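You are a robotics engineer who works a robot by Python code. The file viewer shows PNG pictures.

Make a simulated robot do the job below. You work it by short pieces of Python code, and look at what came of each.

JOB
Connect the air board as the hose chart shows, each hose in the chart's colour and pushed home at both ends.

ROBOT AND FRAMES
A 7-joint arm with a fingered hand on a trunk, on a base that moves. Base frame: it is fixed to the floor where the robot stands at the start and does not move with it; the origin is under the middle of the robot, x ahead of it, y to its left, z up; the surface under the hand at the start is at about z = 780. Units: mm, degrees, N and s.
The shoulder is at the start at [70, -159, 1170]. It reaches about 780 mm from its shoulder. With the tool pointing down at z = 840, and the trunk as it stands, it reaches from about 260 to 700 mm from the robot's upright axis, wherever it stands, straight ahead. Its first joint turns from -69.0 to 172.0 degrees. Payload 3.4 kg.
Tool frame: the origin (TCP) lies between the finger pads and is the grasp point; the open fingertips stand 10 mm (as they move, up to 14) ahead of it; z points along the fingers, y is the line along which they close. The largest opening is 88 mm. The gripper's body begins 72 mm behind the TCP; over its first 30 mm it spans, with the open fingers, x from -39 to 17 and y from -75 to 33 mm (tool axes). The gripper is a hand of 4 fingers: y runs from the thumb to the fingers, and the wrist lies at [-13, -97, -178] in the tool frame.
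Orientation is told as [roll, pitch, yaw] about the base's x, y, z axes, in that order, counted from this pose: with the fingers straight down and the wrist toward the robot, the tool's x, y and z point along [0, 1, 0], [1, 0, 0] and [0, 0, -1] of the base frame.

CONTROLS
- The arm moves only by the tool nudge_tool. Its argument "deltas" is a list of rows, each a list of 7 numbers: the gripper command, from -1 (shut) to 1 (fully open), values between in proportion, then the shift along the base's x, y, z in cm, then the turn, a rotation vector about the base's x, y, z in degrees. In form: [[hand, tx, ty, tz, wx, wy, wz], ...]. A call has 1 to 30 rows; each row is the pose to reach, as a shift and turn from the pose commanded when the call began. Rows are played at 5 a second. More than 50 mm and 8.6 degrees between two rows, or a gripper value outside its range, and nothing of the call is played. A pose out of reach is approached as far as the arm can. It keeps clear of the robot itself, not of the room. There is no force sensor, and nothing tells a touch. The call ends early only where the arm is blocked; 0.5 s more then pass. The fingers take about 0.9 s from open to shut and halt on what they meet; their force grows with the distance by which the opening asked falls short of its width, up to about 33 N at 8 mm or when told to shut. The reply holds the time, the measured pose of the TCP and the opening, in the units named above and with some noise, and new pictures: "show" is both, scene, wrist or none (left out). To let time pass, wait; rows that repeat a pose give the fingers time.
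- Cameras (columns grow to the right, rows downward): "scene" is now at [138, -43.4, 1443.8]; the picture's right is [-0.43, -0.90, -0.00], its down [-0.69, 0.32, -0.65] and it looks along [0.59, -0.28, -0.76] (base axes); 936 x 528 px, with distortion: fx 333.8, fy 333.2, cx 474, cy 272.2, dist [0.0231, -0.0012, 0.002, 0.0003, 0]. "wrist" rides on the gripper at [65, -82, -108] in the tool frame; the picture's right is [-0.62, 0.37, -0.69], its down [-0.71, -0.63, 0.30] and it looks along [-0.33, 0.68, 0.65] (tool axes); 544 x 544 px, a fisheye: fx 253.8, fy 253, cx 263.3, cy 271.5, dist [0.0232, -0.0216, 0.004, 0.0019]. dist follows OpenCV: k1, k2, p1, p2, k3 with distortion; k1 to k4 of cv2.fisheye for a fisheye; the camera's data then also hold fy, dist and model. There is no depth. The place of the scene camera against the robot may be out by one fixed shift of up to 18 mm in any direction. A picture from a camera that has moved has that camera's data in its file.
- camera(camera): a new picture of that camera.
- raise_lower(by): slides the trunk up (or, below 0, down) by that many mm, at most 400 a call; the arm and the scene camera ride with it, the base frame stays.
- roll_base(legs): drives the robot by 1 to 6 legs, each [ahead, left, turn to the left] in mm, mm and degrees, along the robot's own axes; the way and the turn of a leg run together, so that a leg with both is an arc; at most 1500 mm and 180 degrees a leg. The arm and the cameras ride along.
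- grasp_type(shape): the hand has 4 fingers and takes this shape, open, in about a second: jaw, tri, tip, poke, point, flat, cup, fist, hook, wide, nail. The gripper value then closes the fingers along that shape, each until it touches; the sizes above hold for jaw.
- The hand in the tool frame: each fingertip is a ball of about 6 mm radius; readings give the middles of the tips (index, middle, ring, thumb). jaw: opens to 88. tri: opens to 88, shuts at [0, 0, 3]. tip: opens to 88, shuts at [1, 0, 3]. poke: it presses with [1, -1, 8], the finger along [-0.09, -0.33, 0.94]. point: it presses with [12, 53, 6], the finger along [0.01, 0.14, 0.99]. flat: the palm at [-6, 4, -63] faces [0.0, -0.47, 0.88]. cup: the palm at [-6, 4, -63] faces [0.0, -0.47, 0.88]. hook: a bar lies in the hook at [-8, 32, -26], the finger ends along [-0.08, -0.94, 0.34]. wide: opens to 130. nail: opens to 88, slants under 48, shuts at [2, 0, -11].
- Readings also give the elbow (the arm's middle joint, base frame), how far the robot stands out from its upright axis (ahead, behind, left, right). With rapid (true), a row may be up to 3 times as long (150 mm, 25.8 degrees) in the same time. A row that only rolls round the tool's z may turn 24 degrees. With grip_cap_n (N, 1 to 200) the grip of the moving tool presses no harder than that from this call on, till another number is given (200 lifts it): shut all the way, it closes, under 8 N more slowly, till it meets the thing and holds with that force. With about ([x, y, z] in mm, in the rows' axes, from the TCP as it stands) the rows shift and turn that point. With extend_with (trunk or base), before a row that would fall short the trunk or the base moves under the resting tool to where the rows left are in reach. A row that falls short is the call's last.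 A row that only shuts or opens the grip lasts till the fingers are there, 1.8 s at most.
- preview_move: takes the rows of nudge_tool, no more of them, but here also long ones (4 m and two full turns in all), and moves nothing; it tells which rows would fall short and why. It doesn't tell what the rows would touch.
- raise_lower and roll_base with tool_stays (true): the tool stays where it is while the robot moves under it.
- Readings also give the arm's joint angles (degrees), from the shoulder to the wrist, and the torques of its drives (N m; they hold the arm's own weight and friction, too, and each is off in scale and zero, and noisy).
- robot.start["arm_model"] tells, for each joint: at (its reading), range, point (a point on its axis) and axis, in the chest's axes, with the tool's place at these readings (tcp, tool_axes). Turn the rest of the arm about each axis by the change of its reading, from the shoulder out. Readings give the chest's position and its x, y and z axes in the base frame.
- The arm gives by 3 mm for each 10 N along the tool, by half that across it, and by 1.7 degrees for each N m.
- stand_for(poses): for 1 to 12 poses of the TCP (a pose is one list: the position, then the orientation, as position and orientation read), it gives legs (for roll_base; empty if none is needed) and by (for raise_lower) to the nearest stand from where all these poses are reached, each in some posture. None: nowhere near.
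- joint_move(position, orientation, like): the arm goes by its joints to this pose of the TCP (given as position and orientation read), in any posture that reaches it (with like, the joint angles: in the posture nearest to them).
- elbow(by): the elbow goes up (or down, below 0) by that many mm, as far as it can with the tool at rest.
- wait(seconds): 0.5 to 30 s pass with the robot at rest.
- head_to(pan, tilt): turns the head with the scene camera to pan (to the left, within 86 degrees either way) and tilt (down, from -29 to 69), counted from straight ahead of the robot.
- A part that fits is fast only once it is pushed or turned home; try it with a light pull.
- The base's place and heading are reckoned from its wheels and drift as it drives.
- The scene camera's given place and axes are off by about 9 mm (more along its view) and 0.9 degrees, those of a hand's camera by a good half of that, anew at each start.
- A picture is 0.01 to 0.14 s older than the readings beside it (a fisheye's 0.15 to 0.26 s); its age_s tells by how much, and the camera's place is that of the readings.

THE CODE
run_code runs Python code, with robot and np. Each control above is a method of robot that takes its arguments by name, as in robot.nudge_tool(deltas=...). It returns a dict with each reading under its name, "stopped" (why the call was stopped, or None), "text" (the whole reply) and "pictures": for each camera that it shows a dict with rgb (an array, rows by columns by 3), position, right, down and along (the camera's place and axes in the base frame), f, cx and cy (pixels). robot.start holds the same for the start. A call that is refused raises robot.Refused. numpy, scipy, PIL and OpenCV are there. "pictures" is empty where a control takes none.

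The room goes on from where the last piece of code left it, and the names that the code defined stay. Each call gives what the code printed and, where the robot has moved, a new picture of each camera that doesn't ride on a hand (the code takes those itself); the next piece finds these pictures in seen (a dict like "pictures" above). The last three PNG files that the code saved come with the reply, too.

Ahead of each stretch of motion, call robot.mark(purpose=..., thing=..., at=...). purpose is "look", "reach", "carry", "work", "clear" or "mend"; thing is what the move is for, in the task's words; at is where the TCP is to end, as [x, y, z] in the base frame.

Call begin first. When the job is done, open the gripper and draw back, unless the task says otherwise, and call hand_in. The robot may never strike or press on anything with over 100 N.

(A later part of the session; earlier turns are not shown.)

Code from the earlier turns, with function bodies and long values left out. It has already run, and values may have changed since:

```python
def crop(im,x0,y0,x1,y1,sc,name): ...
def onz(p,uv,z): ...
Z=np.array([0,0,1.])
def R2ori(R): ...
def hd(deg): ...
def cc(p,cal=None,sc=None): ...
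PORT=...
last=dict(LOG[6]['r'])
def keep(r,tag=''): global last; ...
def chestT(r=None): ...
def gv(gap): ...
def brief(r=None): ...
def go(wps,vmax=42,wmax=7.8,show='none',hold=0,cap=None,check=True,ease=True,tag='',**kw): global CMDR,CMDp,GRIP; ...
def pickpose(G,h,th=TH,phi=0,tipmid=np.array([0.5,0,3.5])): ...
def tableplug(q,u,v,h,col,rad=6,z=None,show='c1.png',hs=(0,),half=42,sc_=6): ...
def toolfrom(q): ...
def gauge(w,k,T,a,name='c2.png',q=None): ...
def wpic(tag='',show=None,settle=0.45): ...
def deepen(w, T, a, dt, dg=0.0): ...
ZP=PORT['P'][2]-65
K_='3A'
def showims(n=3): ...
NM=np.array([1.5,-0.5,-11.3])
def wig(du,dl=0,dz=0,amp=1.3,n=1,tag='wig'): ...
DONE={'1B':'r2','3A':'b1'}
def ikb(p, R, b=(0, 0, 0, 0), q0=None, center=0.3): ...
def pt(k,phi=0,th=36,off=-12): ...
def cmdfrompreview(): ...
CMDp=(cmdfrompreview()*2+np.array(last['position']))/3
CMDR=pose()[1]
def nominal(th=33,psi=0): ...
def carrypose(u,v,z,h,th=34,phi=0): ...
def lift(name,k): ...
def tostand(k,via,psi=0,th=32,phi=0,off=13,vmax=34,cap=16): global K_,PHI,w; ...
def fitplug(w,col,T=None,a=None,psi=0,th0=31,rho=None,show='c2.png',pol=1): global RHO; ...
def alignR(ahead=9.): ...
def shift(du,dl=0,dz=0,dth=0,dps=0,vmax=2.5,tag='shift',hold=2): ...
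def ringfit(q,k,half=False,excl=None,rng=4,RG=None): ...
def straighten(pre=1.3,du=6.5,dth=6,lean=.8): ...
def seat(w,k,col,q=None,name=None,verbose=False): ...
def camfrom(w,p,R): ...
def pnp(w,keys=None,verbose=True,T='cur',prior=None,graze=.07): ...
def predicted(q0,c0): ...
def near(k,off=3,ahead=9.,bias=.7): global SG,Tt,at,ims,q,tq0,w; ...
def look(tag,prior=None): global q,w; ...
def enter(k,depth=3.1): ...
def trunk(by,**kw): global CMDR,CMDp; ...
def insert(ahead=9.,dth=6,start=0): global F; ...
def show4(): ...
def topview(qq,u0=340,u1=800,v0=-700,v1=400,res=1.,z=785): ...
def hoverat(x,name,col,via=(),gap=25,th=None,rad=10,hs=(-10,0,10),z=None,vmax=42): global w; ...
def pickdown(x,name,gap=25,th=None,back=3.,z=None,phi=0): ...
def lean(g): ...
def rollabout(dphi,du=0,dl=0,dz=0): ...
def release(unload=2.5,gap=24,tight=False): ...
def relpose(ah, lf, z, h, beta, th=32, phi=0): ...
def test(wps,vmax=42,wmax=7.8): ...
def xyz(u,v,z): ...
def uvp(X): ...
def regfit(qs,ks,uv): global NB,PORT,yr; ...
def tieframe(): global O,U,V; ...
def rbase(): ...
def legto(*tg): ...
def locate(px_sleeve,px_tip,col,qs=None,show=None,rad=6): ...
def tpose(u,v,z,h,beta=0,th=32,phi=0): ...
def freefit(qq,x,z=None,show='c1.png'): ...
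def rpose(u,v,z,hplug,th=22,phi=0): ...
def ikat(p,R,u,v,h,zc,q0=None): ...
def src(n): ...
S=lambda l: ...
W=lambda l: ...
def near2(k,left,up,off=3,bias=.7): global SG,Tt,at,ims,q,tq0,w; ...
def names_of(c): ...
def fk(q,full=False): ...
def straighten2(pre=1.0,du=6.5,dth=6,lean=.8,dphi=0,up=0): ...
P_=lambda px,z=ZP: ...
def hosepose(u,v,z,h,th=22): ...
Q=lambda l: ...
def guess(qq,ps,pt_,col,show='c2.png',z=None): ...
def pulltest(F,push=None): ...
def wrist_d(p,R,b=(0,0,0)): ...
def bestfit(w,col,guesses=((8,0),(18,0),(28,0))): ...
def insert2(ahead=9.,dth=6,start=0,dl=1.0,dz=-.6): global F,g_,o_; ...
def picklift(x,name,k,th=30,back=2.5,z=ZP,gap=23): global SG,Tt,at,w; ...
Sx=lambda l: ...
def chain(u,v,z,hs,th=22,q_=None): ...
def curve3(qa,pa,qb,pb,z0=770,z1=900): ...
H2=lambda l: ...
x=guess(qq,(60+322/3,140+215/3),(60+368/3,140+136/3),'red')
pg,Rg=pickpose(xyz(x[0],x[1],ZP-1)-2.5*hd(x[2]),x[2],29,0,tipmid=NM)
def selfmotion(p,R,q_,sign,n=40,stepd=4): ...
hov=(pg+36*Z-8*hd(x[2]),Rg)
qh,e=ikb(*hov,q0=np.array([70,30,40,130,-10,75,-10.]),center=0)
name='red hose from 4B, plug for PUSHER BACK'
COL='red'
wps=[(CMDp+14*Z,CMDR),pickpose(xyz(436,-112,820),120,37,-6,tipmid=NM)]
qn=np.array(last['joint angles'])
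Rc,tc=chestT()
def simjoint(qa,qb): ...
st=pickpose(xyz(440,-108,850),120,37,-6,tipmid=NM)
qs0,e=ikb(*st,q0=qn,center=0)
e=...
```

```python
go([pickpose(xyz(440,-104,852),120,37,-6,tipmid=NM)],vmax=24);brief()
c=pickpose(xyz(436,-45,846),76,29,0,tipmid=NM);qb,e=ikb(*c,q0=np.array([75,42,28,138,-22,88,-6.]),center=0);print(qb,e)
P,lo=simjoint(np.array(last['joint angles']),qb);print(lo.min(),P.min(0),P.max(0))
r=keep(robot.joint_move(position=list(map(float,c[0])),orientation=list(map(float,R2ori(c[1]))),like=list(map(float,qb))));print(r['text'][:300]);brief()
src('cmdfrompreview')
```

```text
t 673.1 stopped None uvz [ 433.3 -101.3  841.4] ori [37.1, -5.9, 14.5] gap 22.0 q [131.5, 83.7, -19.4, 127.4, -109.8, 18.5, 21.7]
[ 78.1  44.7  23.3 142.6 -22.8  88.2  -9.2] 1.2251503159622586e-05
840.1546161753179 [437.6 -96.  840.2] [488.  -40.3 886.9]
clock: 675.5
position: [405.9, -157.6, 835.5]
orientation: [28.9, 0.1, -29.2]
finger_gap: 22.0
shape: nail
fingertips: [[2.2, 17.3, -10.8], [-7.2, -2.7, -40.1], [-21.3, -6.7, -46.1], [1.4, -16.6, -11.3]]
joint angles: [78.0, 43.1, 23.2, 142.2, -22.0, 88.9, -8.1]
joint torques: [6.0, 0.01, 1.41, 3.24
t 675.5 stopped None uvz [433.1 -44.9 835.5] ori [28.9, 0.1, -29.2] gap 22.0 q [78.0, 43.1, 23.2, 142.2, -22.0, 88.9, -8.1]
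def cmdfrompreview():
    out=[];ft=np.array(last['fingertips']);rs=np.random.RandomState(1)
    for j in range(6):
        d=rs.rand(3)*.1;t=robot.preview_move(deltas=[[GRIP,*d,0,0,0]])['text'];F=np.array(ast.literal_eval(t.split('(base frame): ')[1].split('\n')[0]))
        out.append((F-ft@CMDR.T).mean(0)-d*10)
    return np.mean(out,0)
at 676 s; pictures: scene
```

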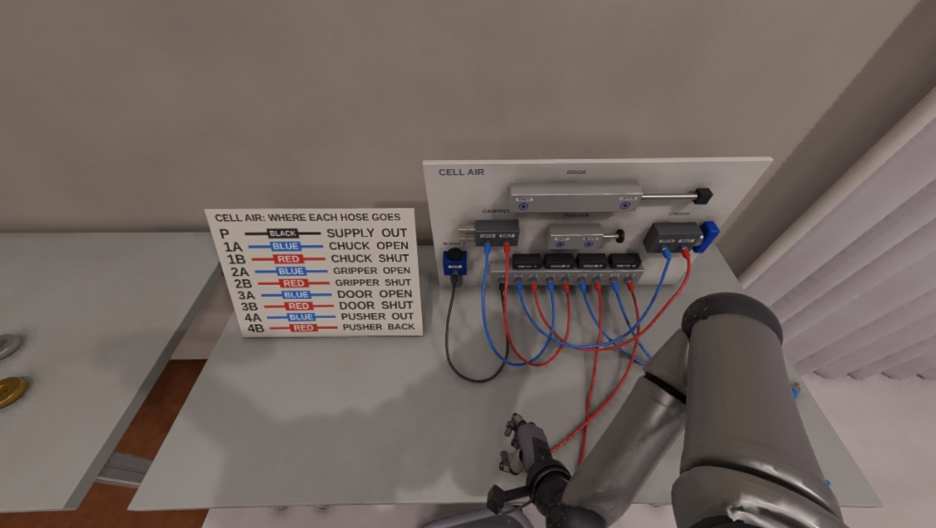

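```python
CMDp,CMDR=c[0].copy(),c[1].copy();print(cmdfrompreview()-CMDp)
w=wpic('over r1 plug',settle=.1);qq=camfrom(w,.5*(CMDp+toolfrom(cc(w))[0]),toolfrom(cc(w))[1]);crop(w['rgb'],100,180,440,520,3,'c1.png')
x=np.array([415.3,-67,48.8])
pg,Rg=pickpose(xyz(x[0],x[1],ZP-1)-2.5*hd(x[2]),x[2],29,0,tipmid=NM)
wps=[(pg+26*Z,Rg),(pg,Rg)]
print(test(wps))
for car in ([(pg+16*Z,Rg),tpose(480,-100,835,30,5),tpose(575,-165,895,14,12),tpose(655,-215,962,5,12),tpose(705,-230,978,2,3)],):
    print(test(wps+car));print(test(wps+car+[pt('PB',0,29,13),pt('PB',0,36,-14)]))
```

```text
[-0.1  0.  -0.1]
(5, 'every row is in reach')
(15, 'every row is in reach')
(17, 'every row is in reach')
at 676 s; pictures: scene, c1.png
```

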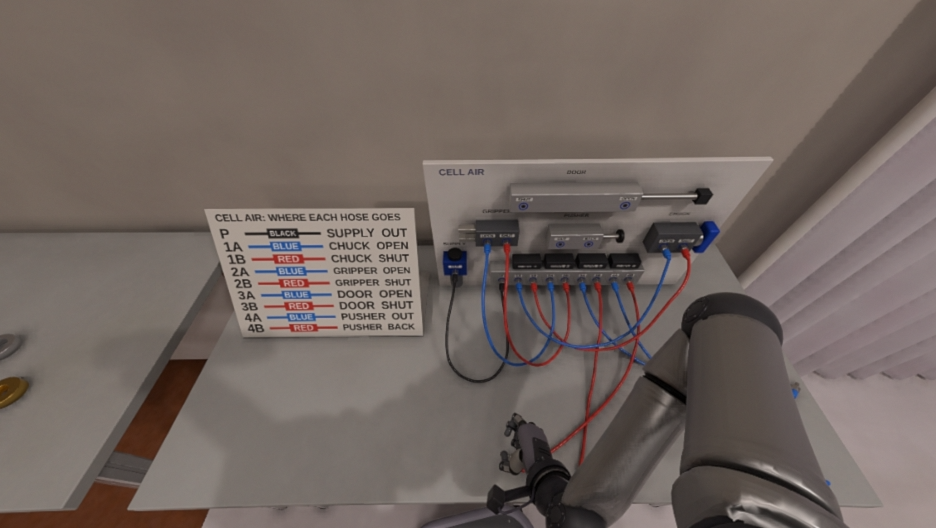

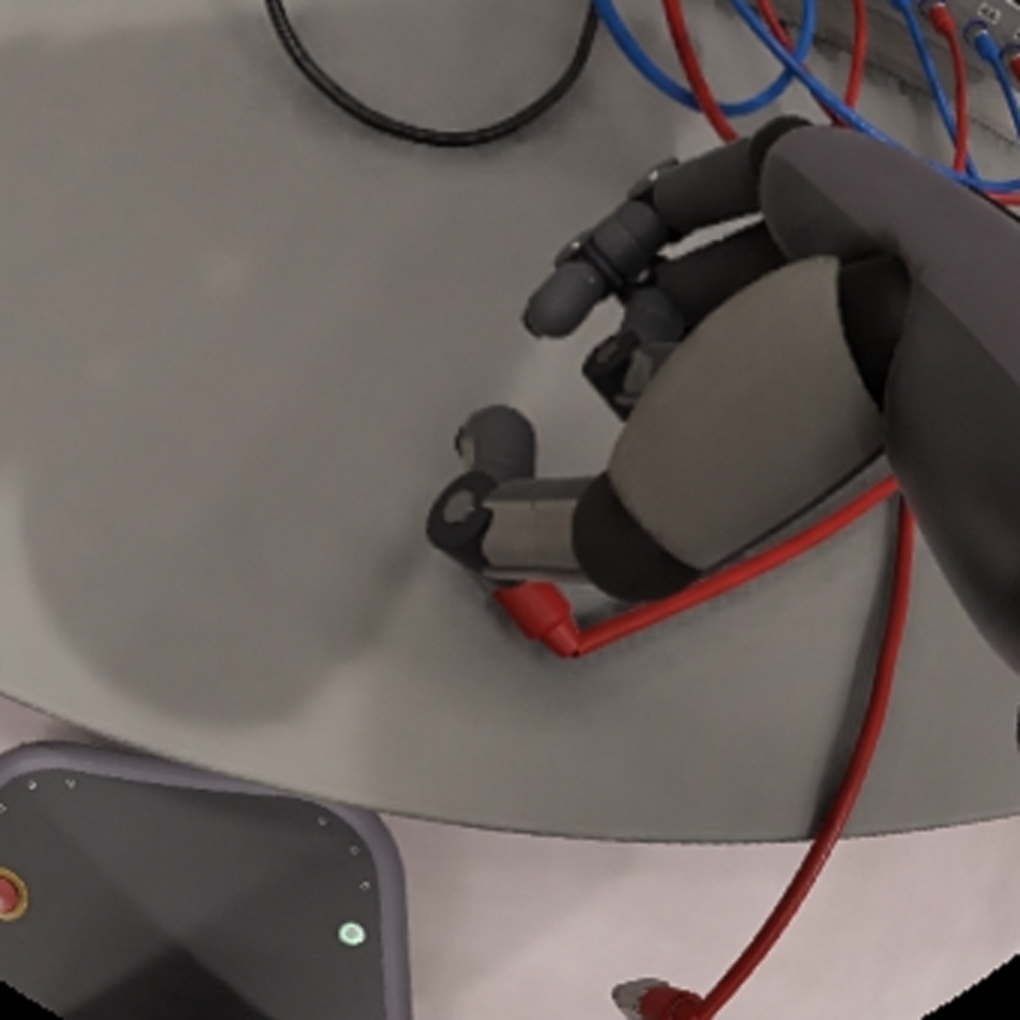

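```python
print(uvp(onz(qq,[(100+533/3,180+606/3),(100+573/3,180+650/3)],ZP)))
go([(pg+24*Z-6*hd(x[2]),Rg,gv(23))],vmax=24,hold=3);w=wpic('hover r1',settle=0)
qq=camfrom(w,.5*(CMDp+toolfrom(cc(w))[0]),toolfrom(cc(w))[1]);x2,s_=tableplug(qq,*x,'red',rad=6,hs=(-8,0,8),show='c1.png',half=50,sc_=5);print(x2,s_)
T_,a_=freefit(qq,x2,show='c3.png');brief()
```

```text
[[411.8 -70.8 788.4]
 [402.6 -82.2 788.4]]
[414.5 -67.6  51.1] 0.2
fit [-0.  -0.  -0.1 -0.   0.7 -7.1] cost 3.4 tip [435.4 -45.8 785.6] sleeve [415.9 -68.6 785.4] heading 49.3 pitch 0.5
t 677.3 stopped None uvz [407.7 -75.6 800.9] ori [28.9, 0.0, -56.4] gap 22.9 q [55.0, 39.8, 38.1, 134.7, -13.1, 109.7, 6.5]
at 677 s; pictures: scene, c1.png, c3.png
```

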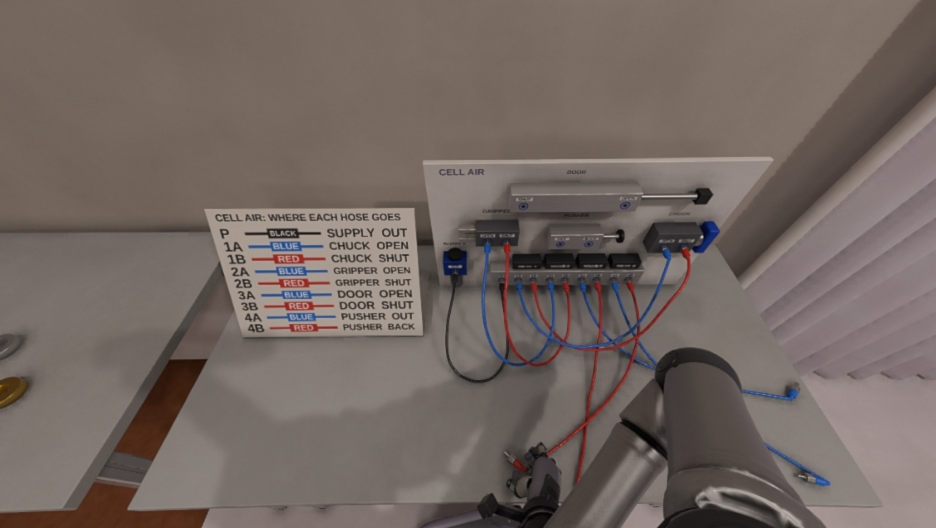

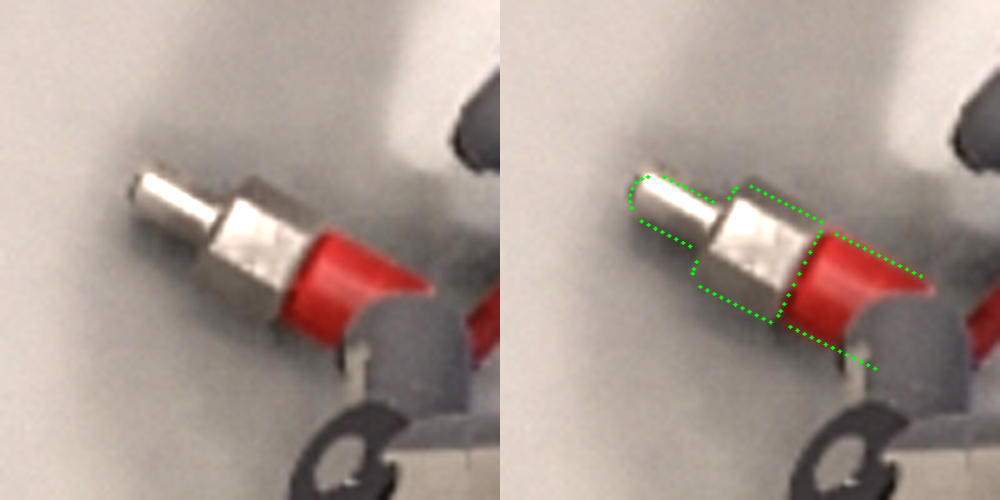

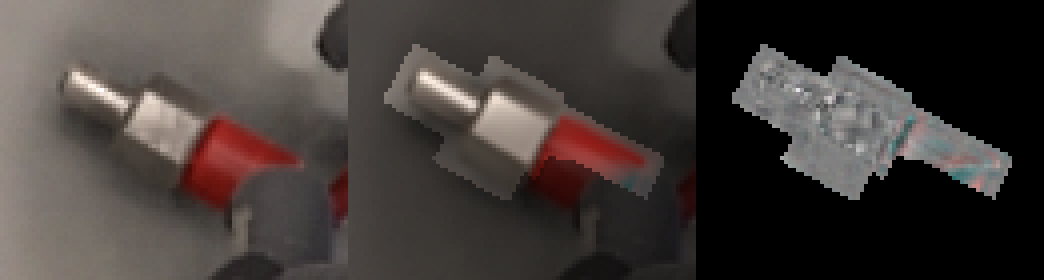

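```python
x=np.array([415.2,-68.1,49.5])
ok=picklift(x,name,'PB',th=29,back=2.3,z=ZP);print(ok)
if ok:
    car=[tpose(480,-100,835,30,5),tpose(575,-165,895,14,12),tpose(655,-215,962,5,12),tpose(705,-230,978,2,3)]
    tostand('PB',car,psi=0,th=29,phi=0,cap=15,vmax=32)
    Tt,at,SG=bestfit(w,COL,((3,0),(10,0),(18,0),(28,0)));q=gauge(w,K_,Tt,at,name='c1.png');print('cam',uvp(q['position']))
    crop(w['rgb'],0,0,544,544,2,'c3.png')
```

```text
lag [0.1 0.5 0.6]
gripped 9.1 [2.4, 8.8, -11.0] [2.3, -12.3, -12.0]
lifted fg 7.7
8 0 fit [-0.1 -0.4 -2.5  8.  14.3 11.3] cost 3.8 | depth by y 2.9 by z 5.7 -> 1.1 | T [31.5 -2.3 -1.5] G [  4.1  -4.  -15.6] s 30.8 th 27.3 psi 3.2
18 0 fit [  0.1   0.2   1.4   0.2  -9.6 -10.4] cost 3.5 | depth by y -3.1 by z -4.6 -> -2.8 | T [31.7 -6.  -0.1] G [  2.7  -2.7 -10.8] s 31.2 th 20.4 psi -6.0
28 0 fit [ -0.3   0.3   2.5   0.6   1.1 -10.2] cost 3.6 | depth by y -2.2 by z -3.5 -> -2.2 | T [29.7 -2.7  3.7] G [  2.1  -2.8 -11.4] s 31.4 th 28.9 psi 0.2
fit [  0.1   0.2   1.4   0.2  -9.6 -10.4] cost 3.5 | depth by y -3.1 by z -4.6 -> -2.8 | T [31.7 -6.  -0.1] G [  2.7  -2.7 -10.8] s 31.2 th 20.4 psi -6.0
True
fg 6.3 [6.4, 8.2, -9.7] [2.3, -12.3, -12.0] lag [-0.7  0.8 -0.9]
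3 0 fit [-1.1 -0.1 -7.6  0.9  3.9  9.6] cost 5.7 | depth by y 8.9 by z 9.1 -> 4.5 | T [ 31.9  -4.  -18.5] G [ -0.   -5.3 -14.8] s 32.2 th -6.7 psi 2.3
10 0 fit [-0.3 -0.  -1.1  0.1  1.5  8. ] cost 5.9 | depth by y 1.6 by z 1.9 -> 0.3 | T [ 31.8  -2.9 -17.6] G [  2.2  -3.5 -13.3] s 29.9 th -8.2 psi 1.1
18 0 fit [  0.1   0.   -1.2   0.8 -13.4 -11.5] cost 4.6 | depth by y -1.7 by z -3.8 -> -2.0 | T [33.2 -7.8 -0.5] G [  2.6  -2.8 -10.9] s 32.7 th 18.7 psi -8.8
28 0 fit [  0.1  -0.1  -1.3   0.1  -9.2 -24.9] cost 5.2 | depth by y -0.5 by z -2.0 -> -1.1 | T [28.2 -6.2  5.7] G [  2.1  -3.1 -11.8] s 31.6 th 33.8 psi -5.7
fit [  0.1   0.   -1.2   0.8 -13.4 -11.5] cost 4.6 | depth by y -1.7 by z -3.8 -> -2.0 | T [33.2 -7.8 -0.5] G [  2.6  -2.8 -10.9] s 32.7 th 18.7 psi -8.8
pnp 1A 0.91 (0.0,-0.3) 1B 0.92 (-0.1,0.1) 2A 0.82 (-0.2,-0.2) 2B 0.94 (0.2,0.5) 3A 0.92 (0.2,0.0) 3B 0.87 (0.3,-0.0) PO 0.98 (0.0,0.0) PB 0.95 (-0.0,0.0) DO 0.98 (-0.1,-0.0) | d [-0.22  0.63 -0.9 ] [ 0.03  0.13 -0.11]
tip to port PB: before face 14.2, left 5.8, up 4.3; axis left 8.8 deg, up 10.0 deg
cam [ 753.8 -143.  1087.7]
at 685 s; pictures: scene, c2.png, c1.png, c3.png
```

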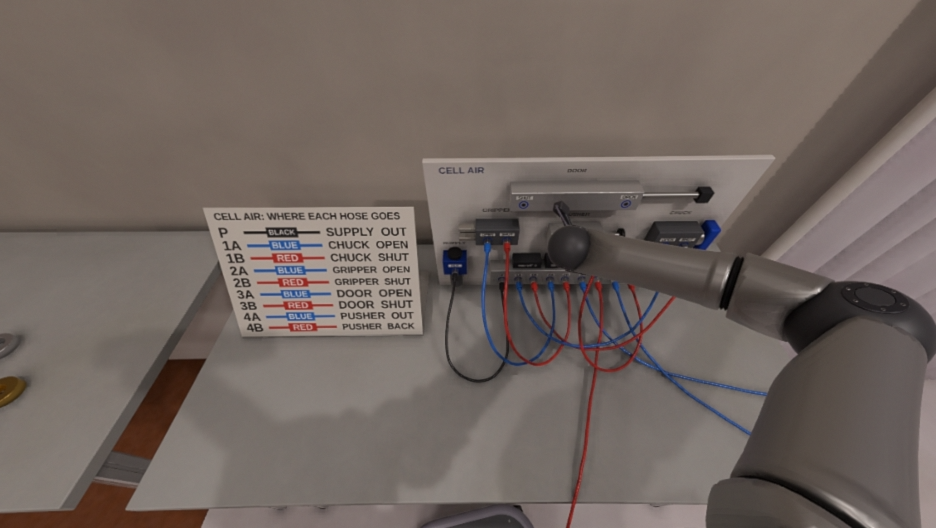

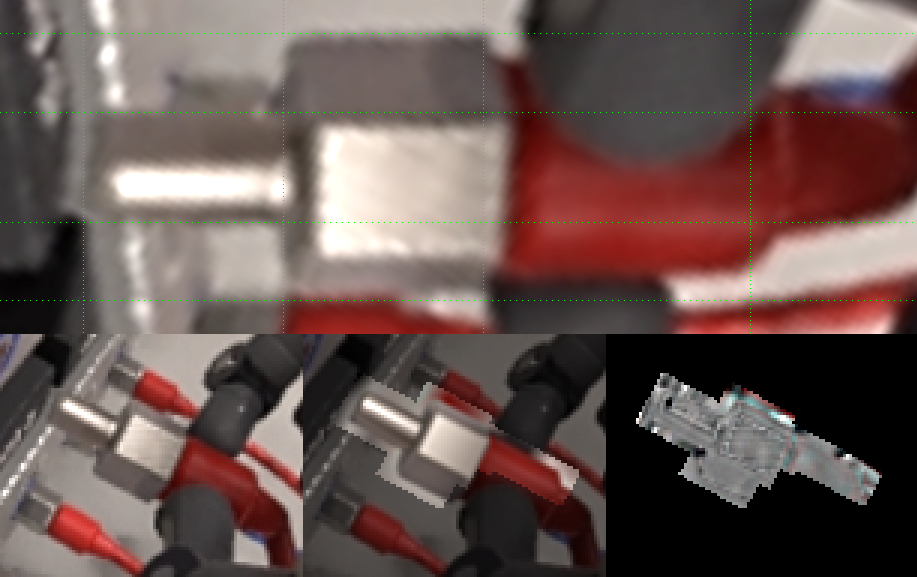

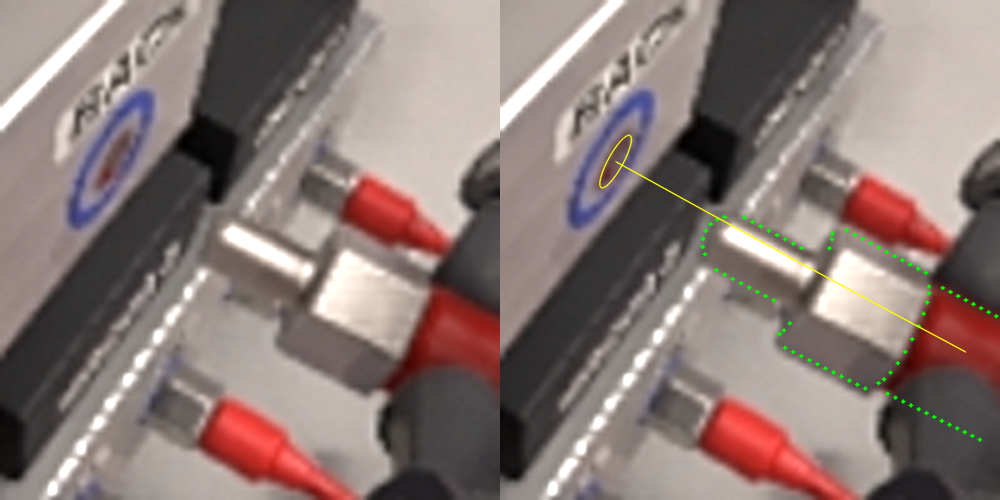

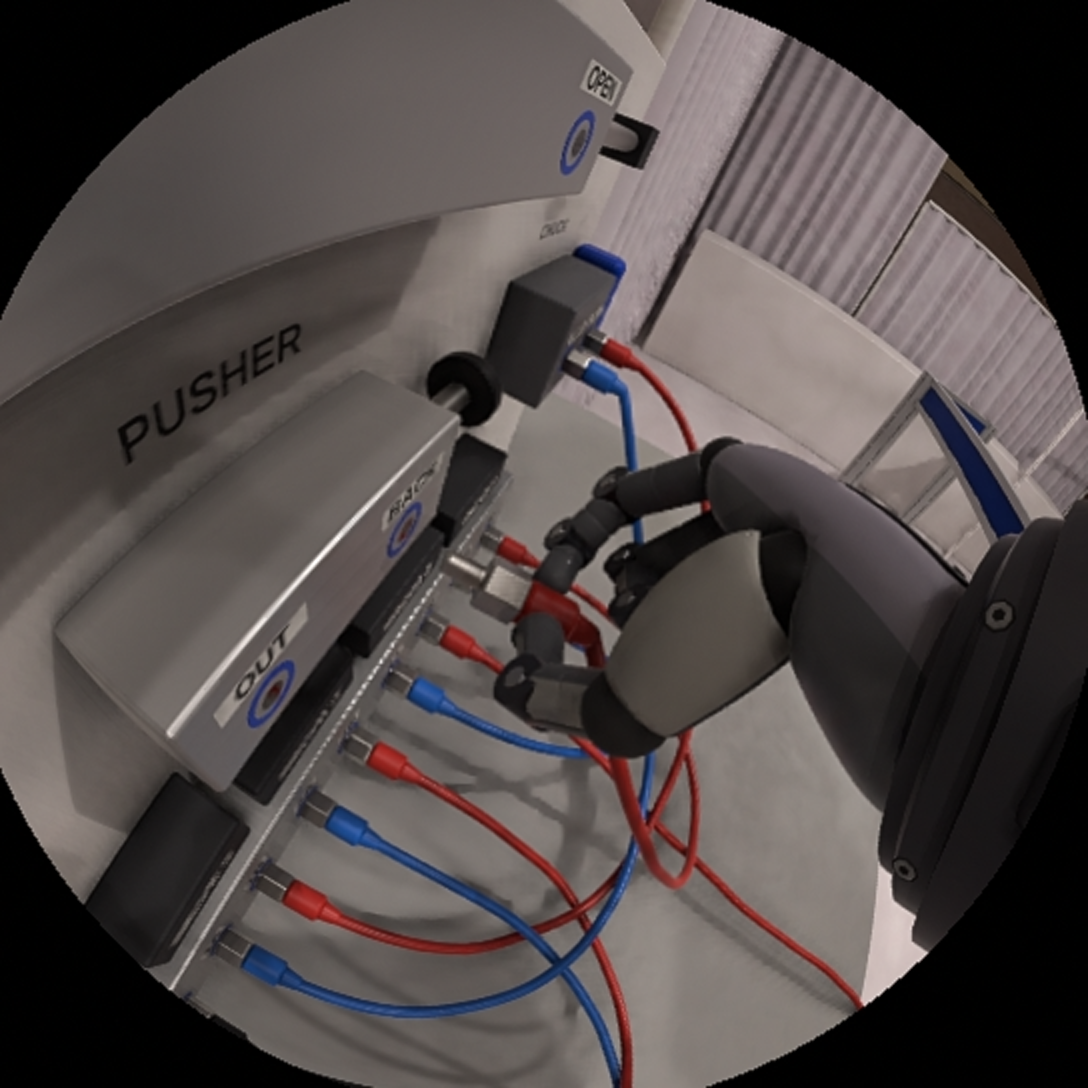

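```python
near(K_,ahead=9.5);showims(1);print(last['fingertips'][0],last['fingertips'][3],'cam',uvp(q['position']))
```

```text
lean kept 12.0 deg
fit [  0.   -0.4   2.5  -1.5  -1.2 -14. ] cost 4.5 | depth by y -2.3 by z -4.5 -> -2.4 | T [33.6 -6.8 -0.6] G [  2.7  -2.6 -10.6] s 32.8 th 18.0 psi -7.5
depth change 0.4
pnp 1A 0.94 (0.4,-0.3) 1B 0.96 (0.2,0.1) 2B 0.91 (-0.1,0.0) 3A 0.87 (0.2,-0.2) 3B 0.85 (-0.5,0.6) PO 0.97 (0.4,-0.6) PB 0.81 (-0.1,-0.0) CO 0.91 (0.8,0.1) DO 0.98 (-0.0,0.2) | d [ 0.29 -0.64 -0.36] [-0.1   0.07 -0.08]
tip to port PB: before face 2.7, left -1.8, up 0.2; axis left 6.2 deg, up 10.4 deg
[6.4, 8.2, -9.7] [2.4, -11.7, -12.2] cam [ 765.4 -148.7 1083.5]
at 687 s; pictures: scene, c2.png, c1.png
```

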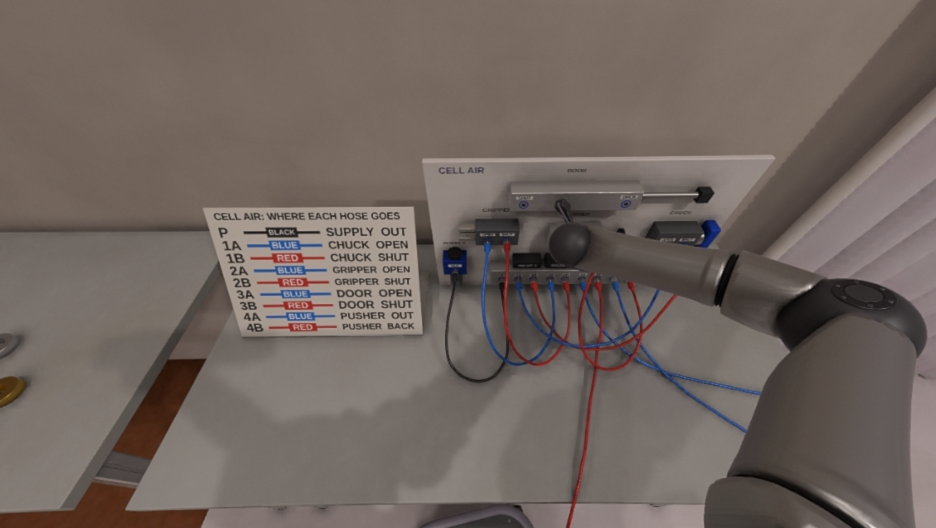

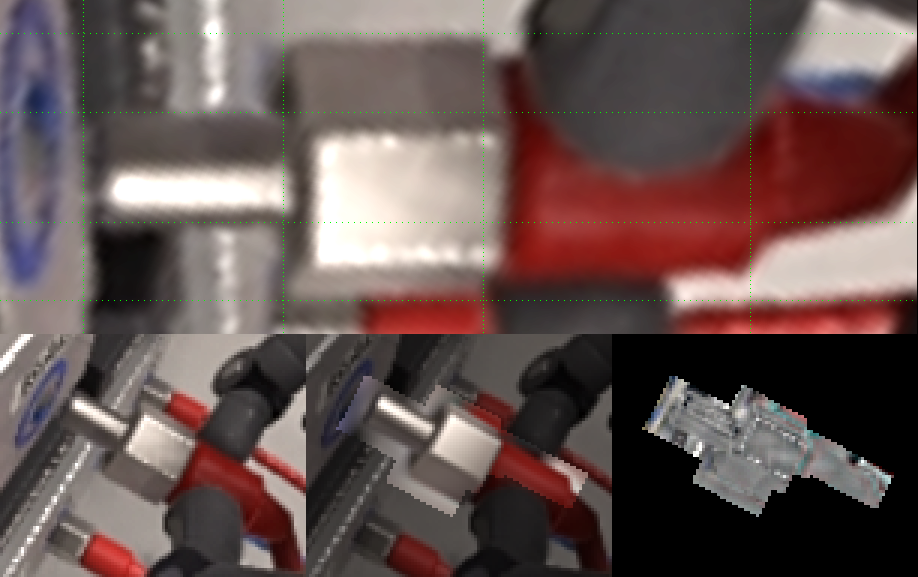

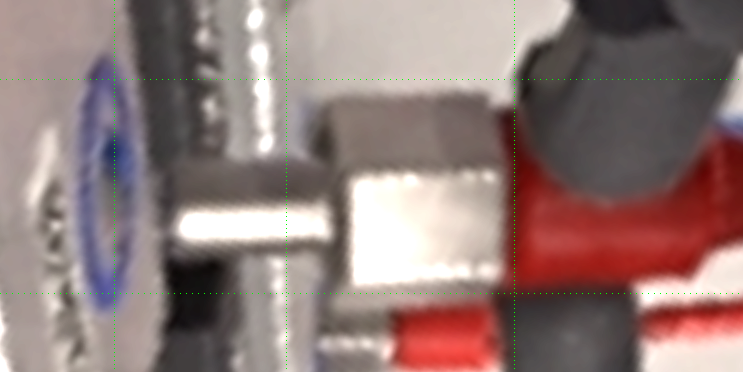

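```python
Tt,at=deepen(w,Tt,at,.4)
g_,o_,F=enter(K_,depth=3.1);print(last['fingertips'][0],last['fingertips'][3]);showims(2)
```

```text
enter: gap 10.7 off 0.9 | F [ 1.1 -1.3 -0. ] fg 6.4 | pinch before 30.3 left -2.9 up -5.9 | tip(est) before -1.8 deep 0.0 across 0.5 | cam before 21 | 8 rings
[6.4, 8.2, -9.7] [4.2, -12.2, -11.9]
at 688 s; pictures: scene, c1.png
```

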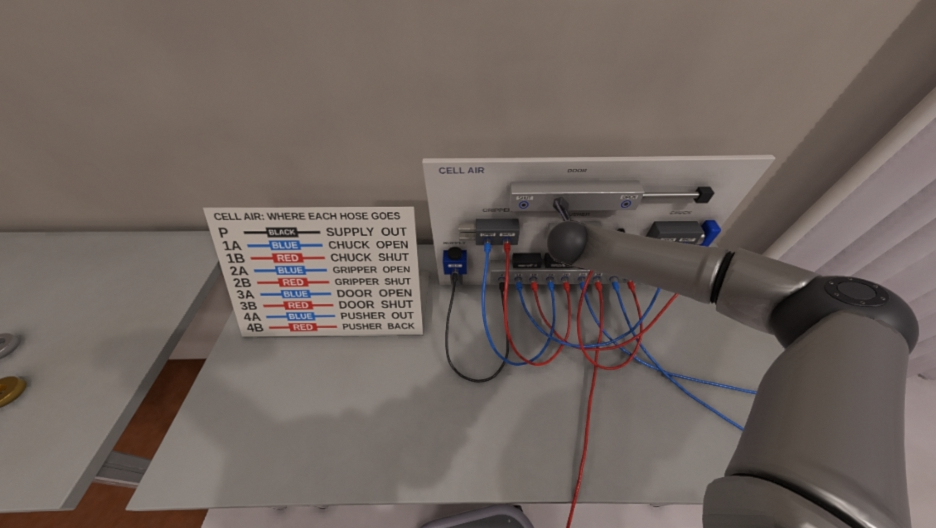

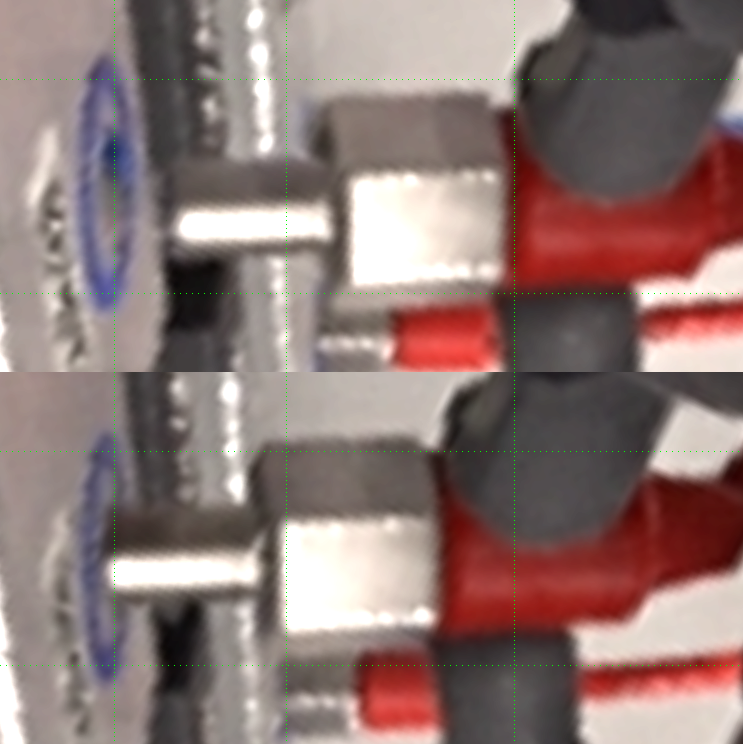

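```python
g_,o_,F=straighten2(pre=1.5,du=6.4,dth=6,lean=.2,up=-1.0);print(last['fingertips'][0],last['fingertips'][3]);showims(2)
```

```text
straighten: gap 6.0 off 1.1 | F [ 6.  -1.7  0.8] fg 6.6 | pinch before 25.2 left 0.2 up 0.3 | tip(est) before -6.1 deep -9.7 across -2.1 | cam before 29 | 10 rings
[3.1, 8.0, -9.8] [4.2, -12.2, -11.9]
at 690 s; pictures: scene, c1.png
```

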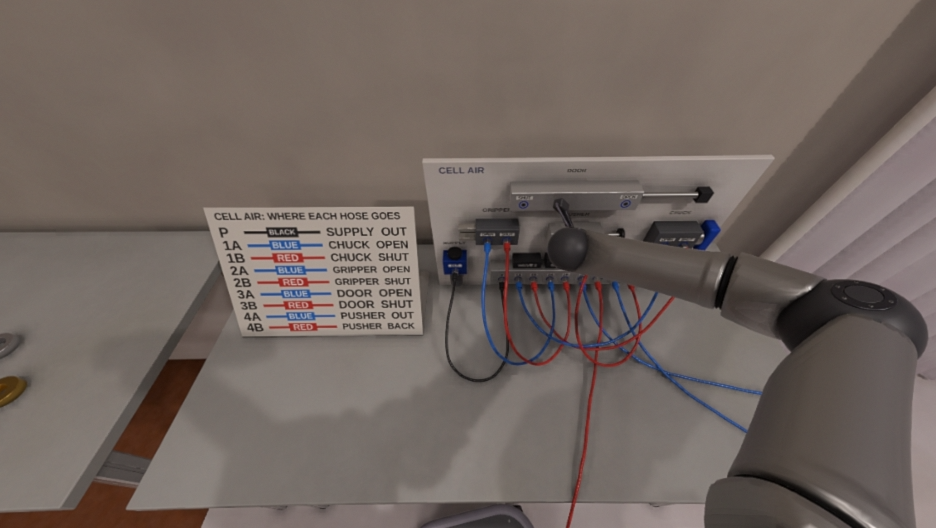

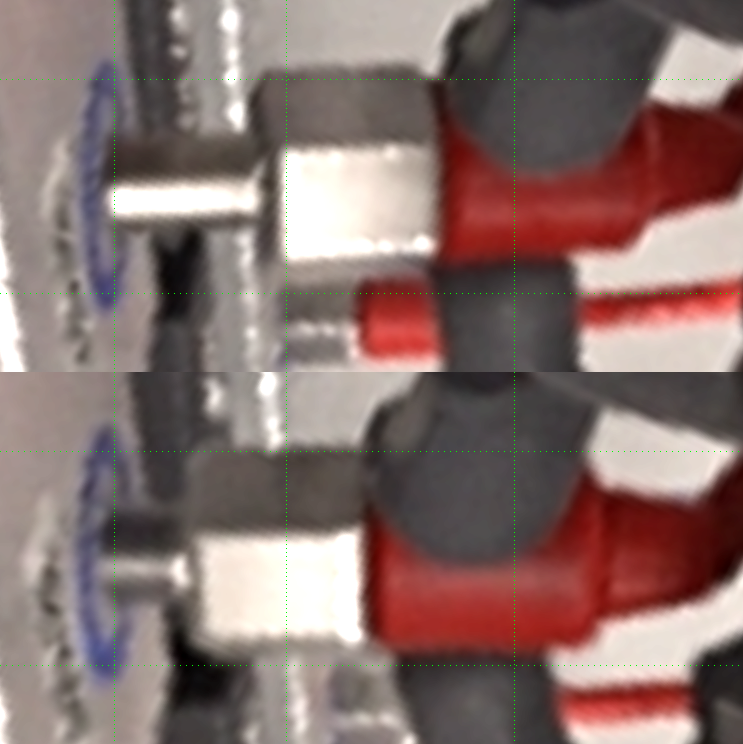

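```python
import inspect
robot.mark(purpose='work',thing='push the red plug home in PUSHER BACK',at=list(PORT['PB']-19*NB))
g_,o_,F=wig(9.3,.2,-.4,amp=1.3,n=2)
showims(3)
```

```text
wig: gap 1.3 off 0.6 | F [12.7 -1.6 -0.9] fg 7.2 | pinch before 19.2 left -0.7 up 0.9 | tip(est) before -12.1 deep -9.8 across -3.3 | cam before 23 | 5 rings
at 692 s; pictures: scene, c1.png
```

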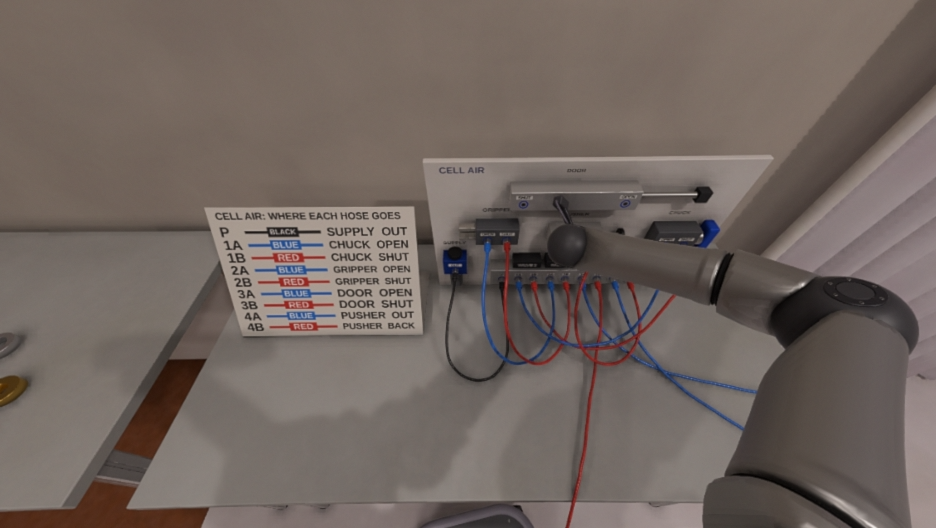

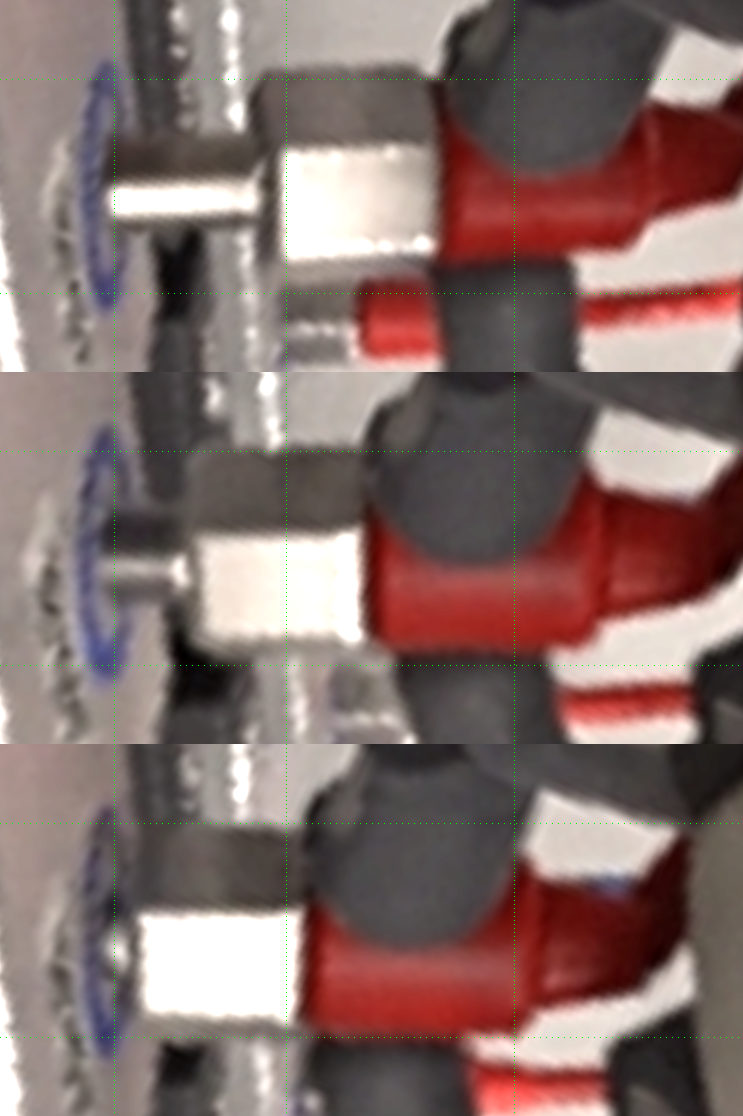

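```python
g_,o_,F=wig(2.6,-.2,.2,amp=1.0,n=1)
showims(2)
```

```text
wig: gap -0.2 off 0.6 | F [14.5 -1.7 -0.4] fg 7.3 | pinch before 17.7 left -0.5 up 0.9 | tip(est) before -13.6 deep -9.9 across -3.2 | cam before 22 | 9 rings
at 693 s; pictures: scene, c1.png
```

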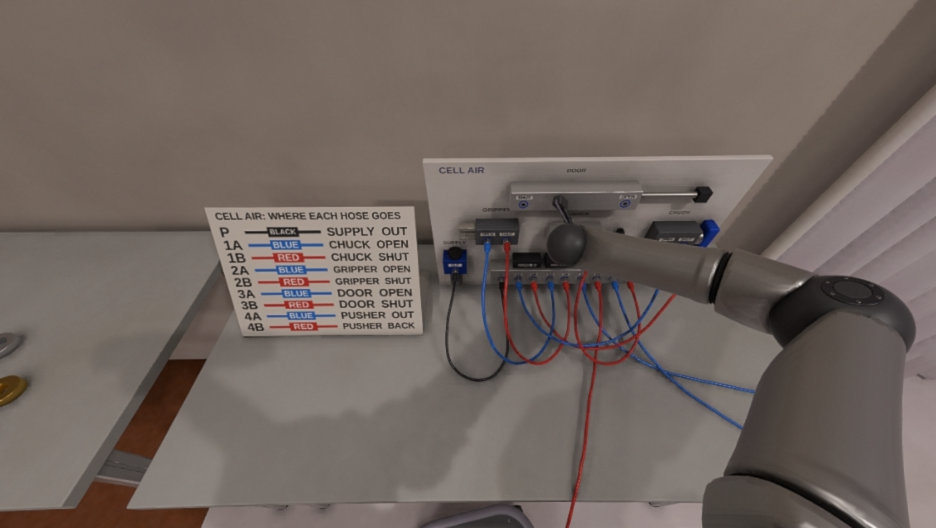

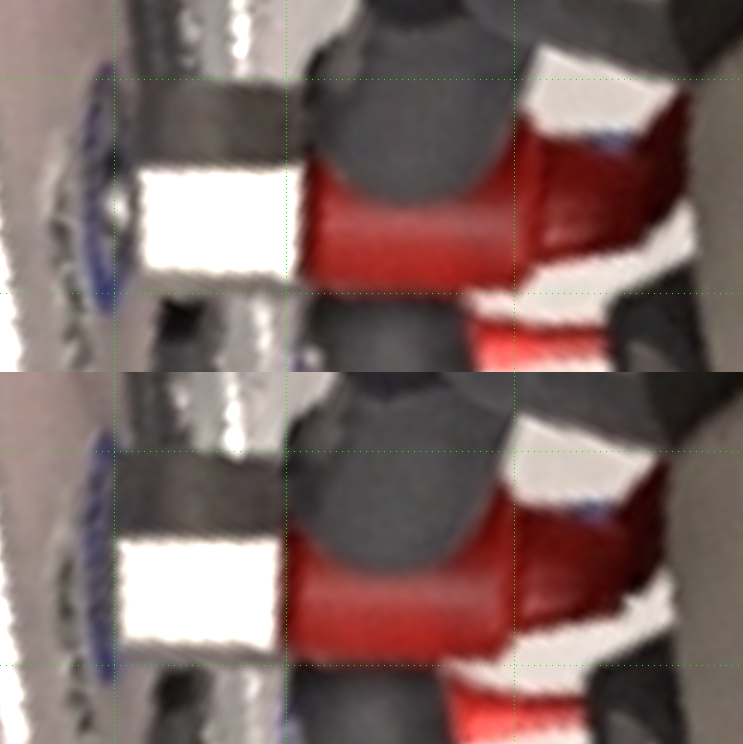

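```python
pulltest(np.array([F[0],.5*F[1],.4*F[2]]))
showims(3)
```

```text
pushed with [17.1 -1.7 -0.9]
pull: gap -0.2 off 0.6 | F [-2.5  0.9 -0.4] fg 7.1 | pinch before 19.9 left 0.1 up -0.8 | tip(est) before -11.4 deep -8.9 across -1.7 | cam before 24 | 9 rings
at 695 s; pictures: scene, c1.png
```

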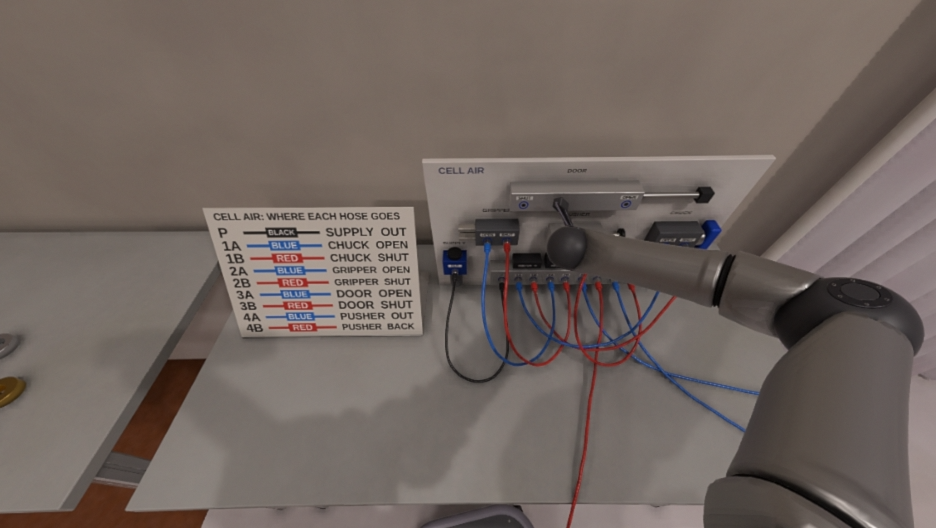

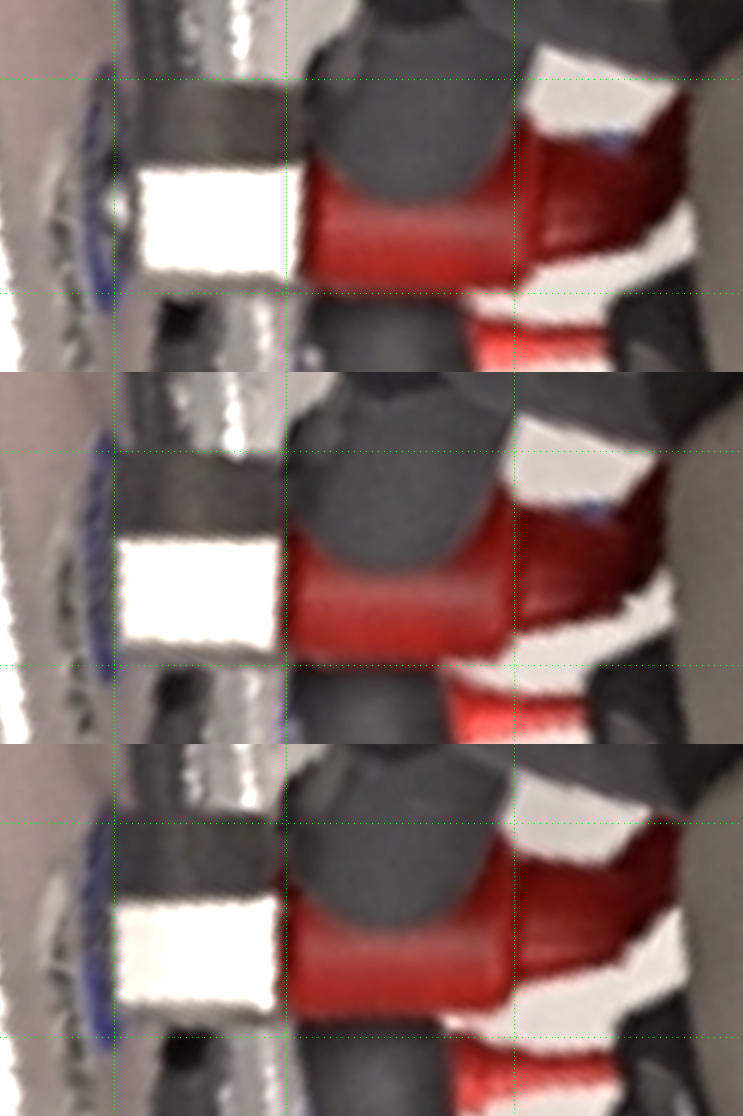

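```python
DONE['PB']='r1'
out=release(unload=2.2)
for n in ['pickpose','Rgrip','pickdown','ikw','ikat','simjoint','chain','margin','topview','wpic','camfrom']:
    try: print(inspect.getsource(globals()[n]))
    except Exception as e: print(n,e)
print({k:uvp(p).round(0) for k,p in PORT.items()})
print(last['text'])
```

```text
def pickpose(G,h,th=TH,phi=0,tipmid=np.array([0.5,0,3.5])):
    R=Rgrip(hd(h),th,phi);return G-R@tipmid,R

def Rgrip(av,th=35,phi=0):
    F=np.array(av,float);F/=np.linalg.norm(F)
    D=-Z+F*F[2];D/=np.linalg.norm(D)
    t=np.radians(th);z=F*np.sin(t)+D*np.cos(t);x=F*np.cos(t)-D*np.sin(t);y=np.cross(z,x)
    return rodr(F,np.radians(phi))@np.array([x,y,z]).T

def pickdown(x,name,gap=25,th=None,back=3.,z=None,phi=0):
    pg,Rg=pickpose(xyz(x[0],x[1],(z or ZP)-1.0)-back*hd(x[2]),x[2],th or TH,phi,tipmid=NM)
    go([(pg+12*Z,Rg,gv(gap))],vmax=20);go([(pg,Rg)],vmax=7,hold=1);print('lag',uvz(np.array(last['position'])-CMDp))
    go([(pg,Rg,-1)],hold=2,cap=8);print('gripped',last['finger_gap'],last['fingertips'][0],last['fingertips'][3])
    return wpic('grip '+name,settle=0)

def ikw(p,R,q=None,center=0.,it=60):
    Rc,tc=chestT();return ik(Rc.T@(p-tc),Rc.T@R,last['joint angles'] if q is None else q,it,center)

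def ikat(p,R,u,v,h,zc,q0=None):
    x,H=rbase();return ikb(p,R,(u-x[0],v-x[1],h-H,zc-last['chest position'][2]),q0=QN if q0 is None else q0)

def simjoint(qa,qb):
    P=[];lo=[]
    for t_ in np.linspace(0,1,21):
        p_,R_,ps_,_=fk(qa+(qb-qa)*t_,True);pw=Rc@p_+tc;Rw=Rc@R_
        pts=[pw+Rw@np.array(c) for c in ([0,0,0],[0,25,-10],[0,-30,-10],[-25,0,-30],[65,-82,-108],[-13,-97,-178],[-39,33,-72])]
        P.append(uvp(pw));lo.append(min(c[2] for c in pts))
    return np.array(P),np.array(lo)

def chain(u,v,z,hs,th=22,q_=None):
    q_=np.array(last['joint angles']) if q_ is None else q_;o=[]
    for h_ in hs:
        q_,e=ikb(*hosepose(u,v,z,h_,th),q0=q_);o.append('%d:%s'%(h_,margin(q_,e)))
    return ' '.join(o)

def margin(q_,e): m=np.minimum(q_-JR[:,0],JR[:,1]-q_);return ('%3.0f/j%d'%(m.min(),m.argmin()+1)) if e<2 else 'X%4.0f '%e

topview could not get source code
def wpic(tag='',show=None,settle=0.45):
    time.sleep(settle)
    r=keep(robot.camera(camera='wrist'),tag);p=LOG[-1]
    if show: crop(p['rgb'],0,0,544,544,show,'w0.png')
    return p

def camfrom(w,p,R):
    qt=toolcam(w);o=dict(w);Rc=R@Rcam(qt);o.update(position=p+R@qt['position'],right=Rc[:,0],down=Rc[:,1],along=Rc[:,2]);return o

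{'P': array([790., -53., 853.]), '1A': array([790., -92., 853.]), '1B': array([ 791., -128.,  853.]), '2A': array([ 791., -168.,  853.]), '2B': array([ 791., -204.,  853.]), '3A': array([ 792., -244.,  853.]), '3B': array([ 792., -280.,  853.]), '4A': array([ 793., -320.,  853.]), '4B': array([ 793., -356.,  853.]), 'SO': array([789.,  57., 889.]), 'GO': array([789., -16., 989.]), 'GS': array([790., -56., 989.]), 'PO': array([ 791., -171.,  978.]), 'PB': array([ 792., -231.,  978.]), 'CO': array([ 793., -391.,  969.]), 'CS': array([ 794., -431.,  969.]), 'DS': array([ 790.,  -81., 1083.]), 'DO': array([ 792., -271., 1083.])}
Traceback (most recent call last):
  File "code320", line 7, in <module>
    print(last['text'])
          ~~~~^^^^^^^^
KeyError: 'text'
at 696 s; pictures: scene
```

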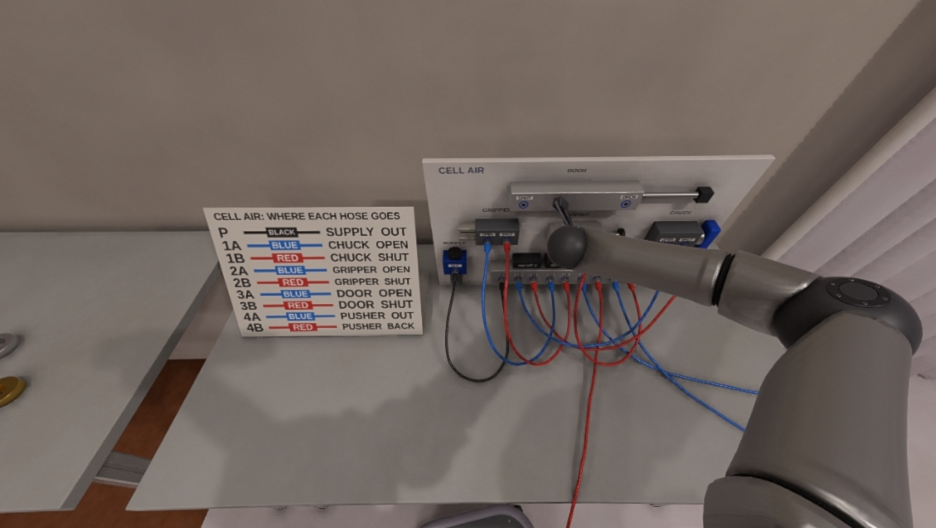

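```python
print({k:last[k] for k in last if k not in('pictures',)})
print(chain(436,-561,800,[0,-30,-60,-90,-110,-132,-150]))
print(chain(436,-561,800,[0,20,48,70]))
for h_ in (48,-132,-80):
    q_=np.array(last['joint angles'])
    for hh in np.linspace(0,h_,5):
        q_,e=ikb(*hosepose(436,-561,800,hh),q0=q_)
    p_,R_,ps_,_=fk(q_,True);Rc_,tc_=chestT()
    print(h_,q_.round(0),[uvp(Rc_@np.array(p)+tc_).round(0) for p in ps_][3:6:2])
wA=out+[hosepose(640,-330,1000,-25),hosepose(500,-480,930,-90),hosepose(436,-561,840,-132)]
print(test(wA))
wB=out+[hosepose(640,-330,1000,10),hosepose(500,-480,930,35),hosepose(436,-561,840,48)]
print(test(wB))
```

```text
{'stopped': None, 'clock': 695.7, 'position': [684.5, -432.1, 966.7], 'orientation': [35.4, 0.1, -103.9], 'finger_gap': 24.0, 'shape': 'nail', 'fingertips': [[1.5, 17.4, -10.3], [-7.1, -3.0, -44.0], [-20.4, -5.4, -49.1], [1.7, -18.4, -10.4]], 'joint angles': [92.0, 59.5, 68.1, 99.1, 39.7, 86.1, -17.0], 'joint torques': [9.96, -0.49, 4.86, -0.22, -0.58, 0.22, 0.0], 'elbow': [359.0, -448.7, 1208.1], 'trunk travel left (down, up)': [-835.0, 5.0], 'robot x, y, heading': [149.6, -49.7, -3.5], 'stands out': [575.0, 244.0, 259.0, 459.0], 'chest position': [148.5, -50.1, 1212.4], 'chest axes': [[0.998, -0.0626, -0.0006], [0.0626, 0.998, 0.0015], [0.0005, -0.0016, 1.0]], 'head pan, tilt': [-12.0, 52.0], 'taken': '', "joints allow a turn about the tool's z of": [270.0, -120.0]}
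0: 36/j2 -30: 44/j2 -60: 49/j6 -90: 45/j6 -110: 36/j6 -132:X   7  -150:X  45 
0: 36/j2 20: 35/j2 48: 20/j2 70: 32/j2
48 [ 48.  99.  44.  75. -94.  36.  66.] [array([ 288., -425., 1212.]), array([ 314., -553.,  949.])]
-132 [ 37.  64.  93.  18. 110.  94.   7.] [array([ 398., -361., 1096.]), array([ 555., -564.,  953.])]
-80 [80. 86. 41. 74. 81. 69.  7.] [array([ 353., -409., 1184.]), array([ 518., -470.,  949.])]
(19, 'every row is in reach')
(14, 'every row is in reach')
at 696 s; pictures: scene
```

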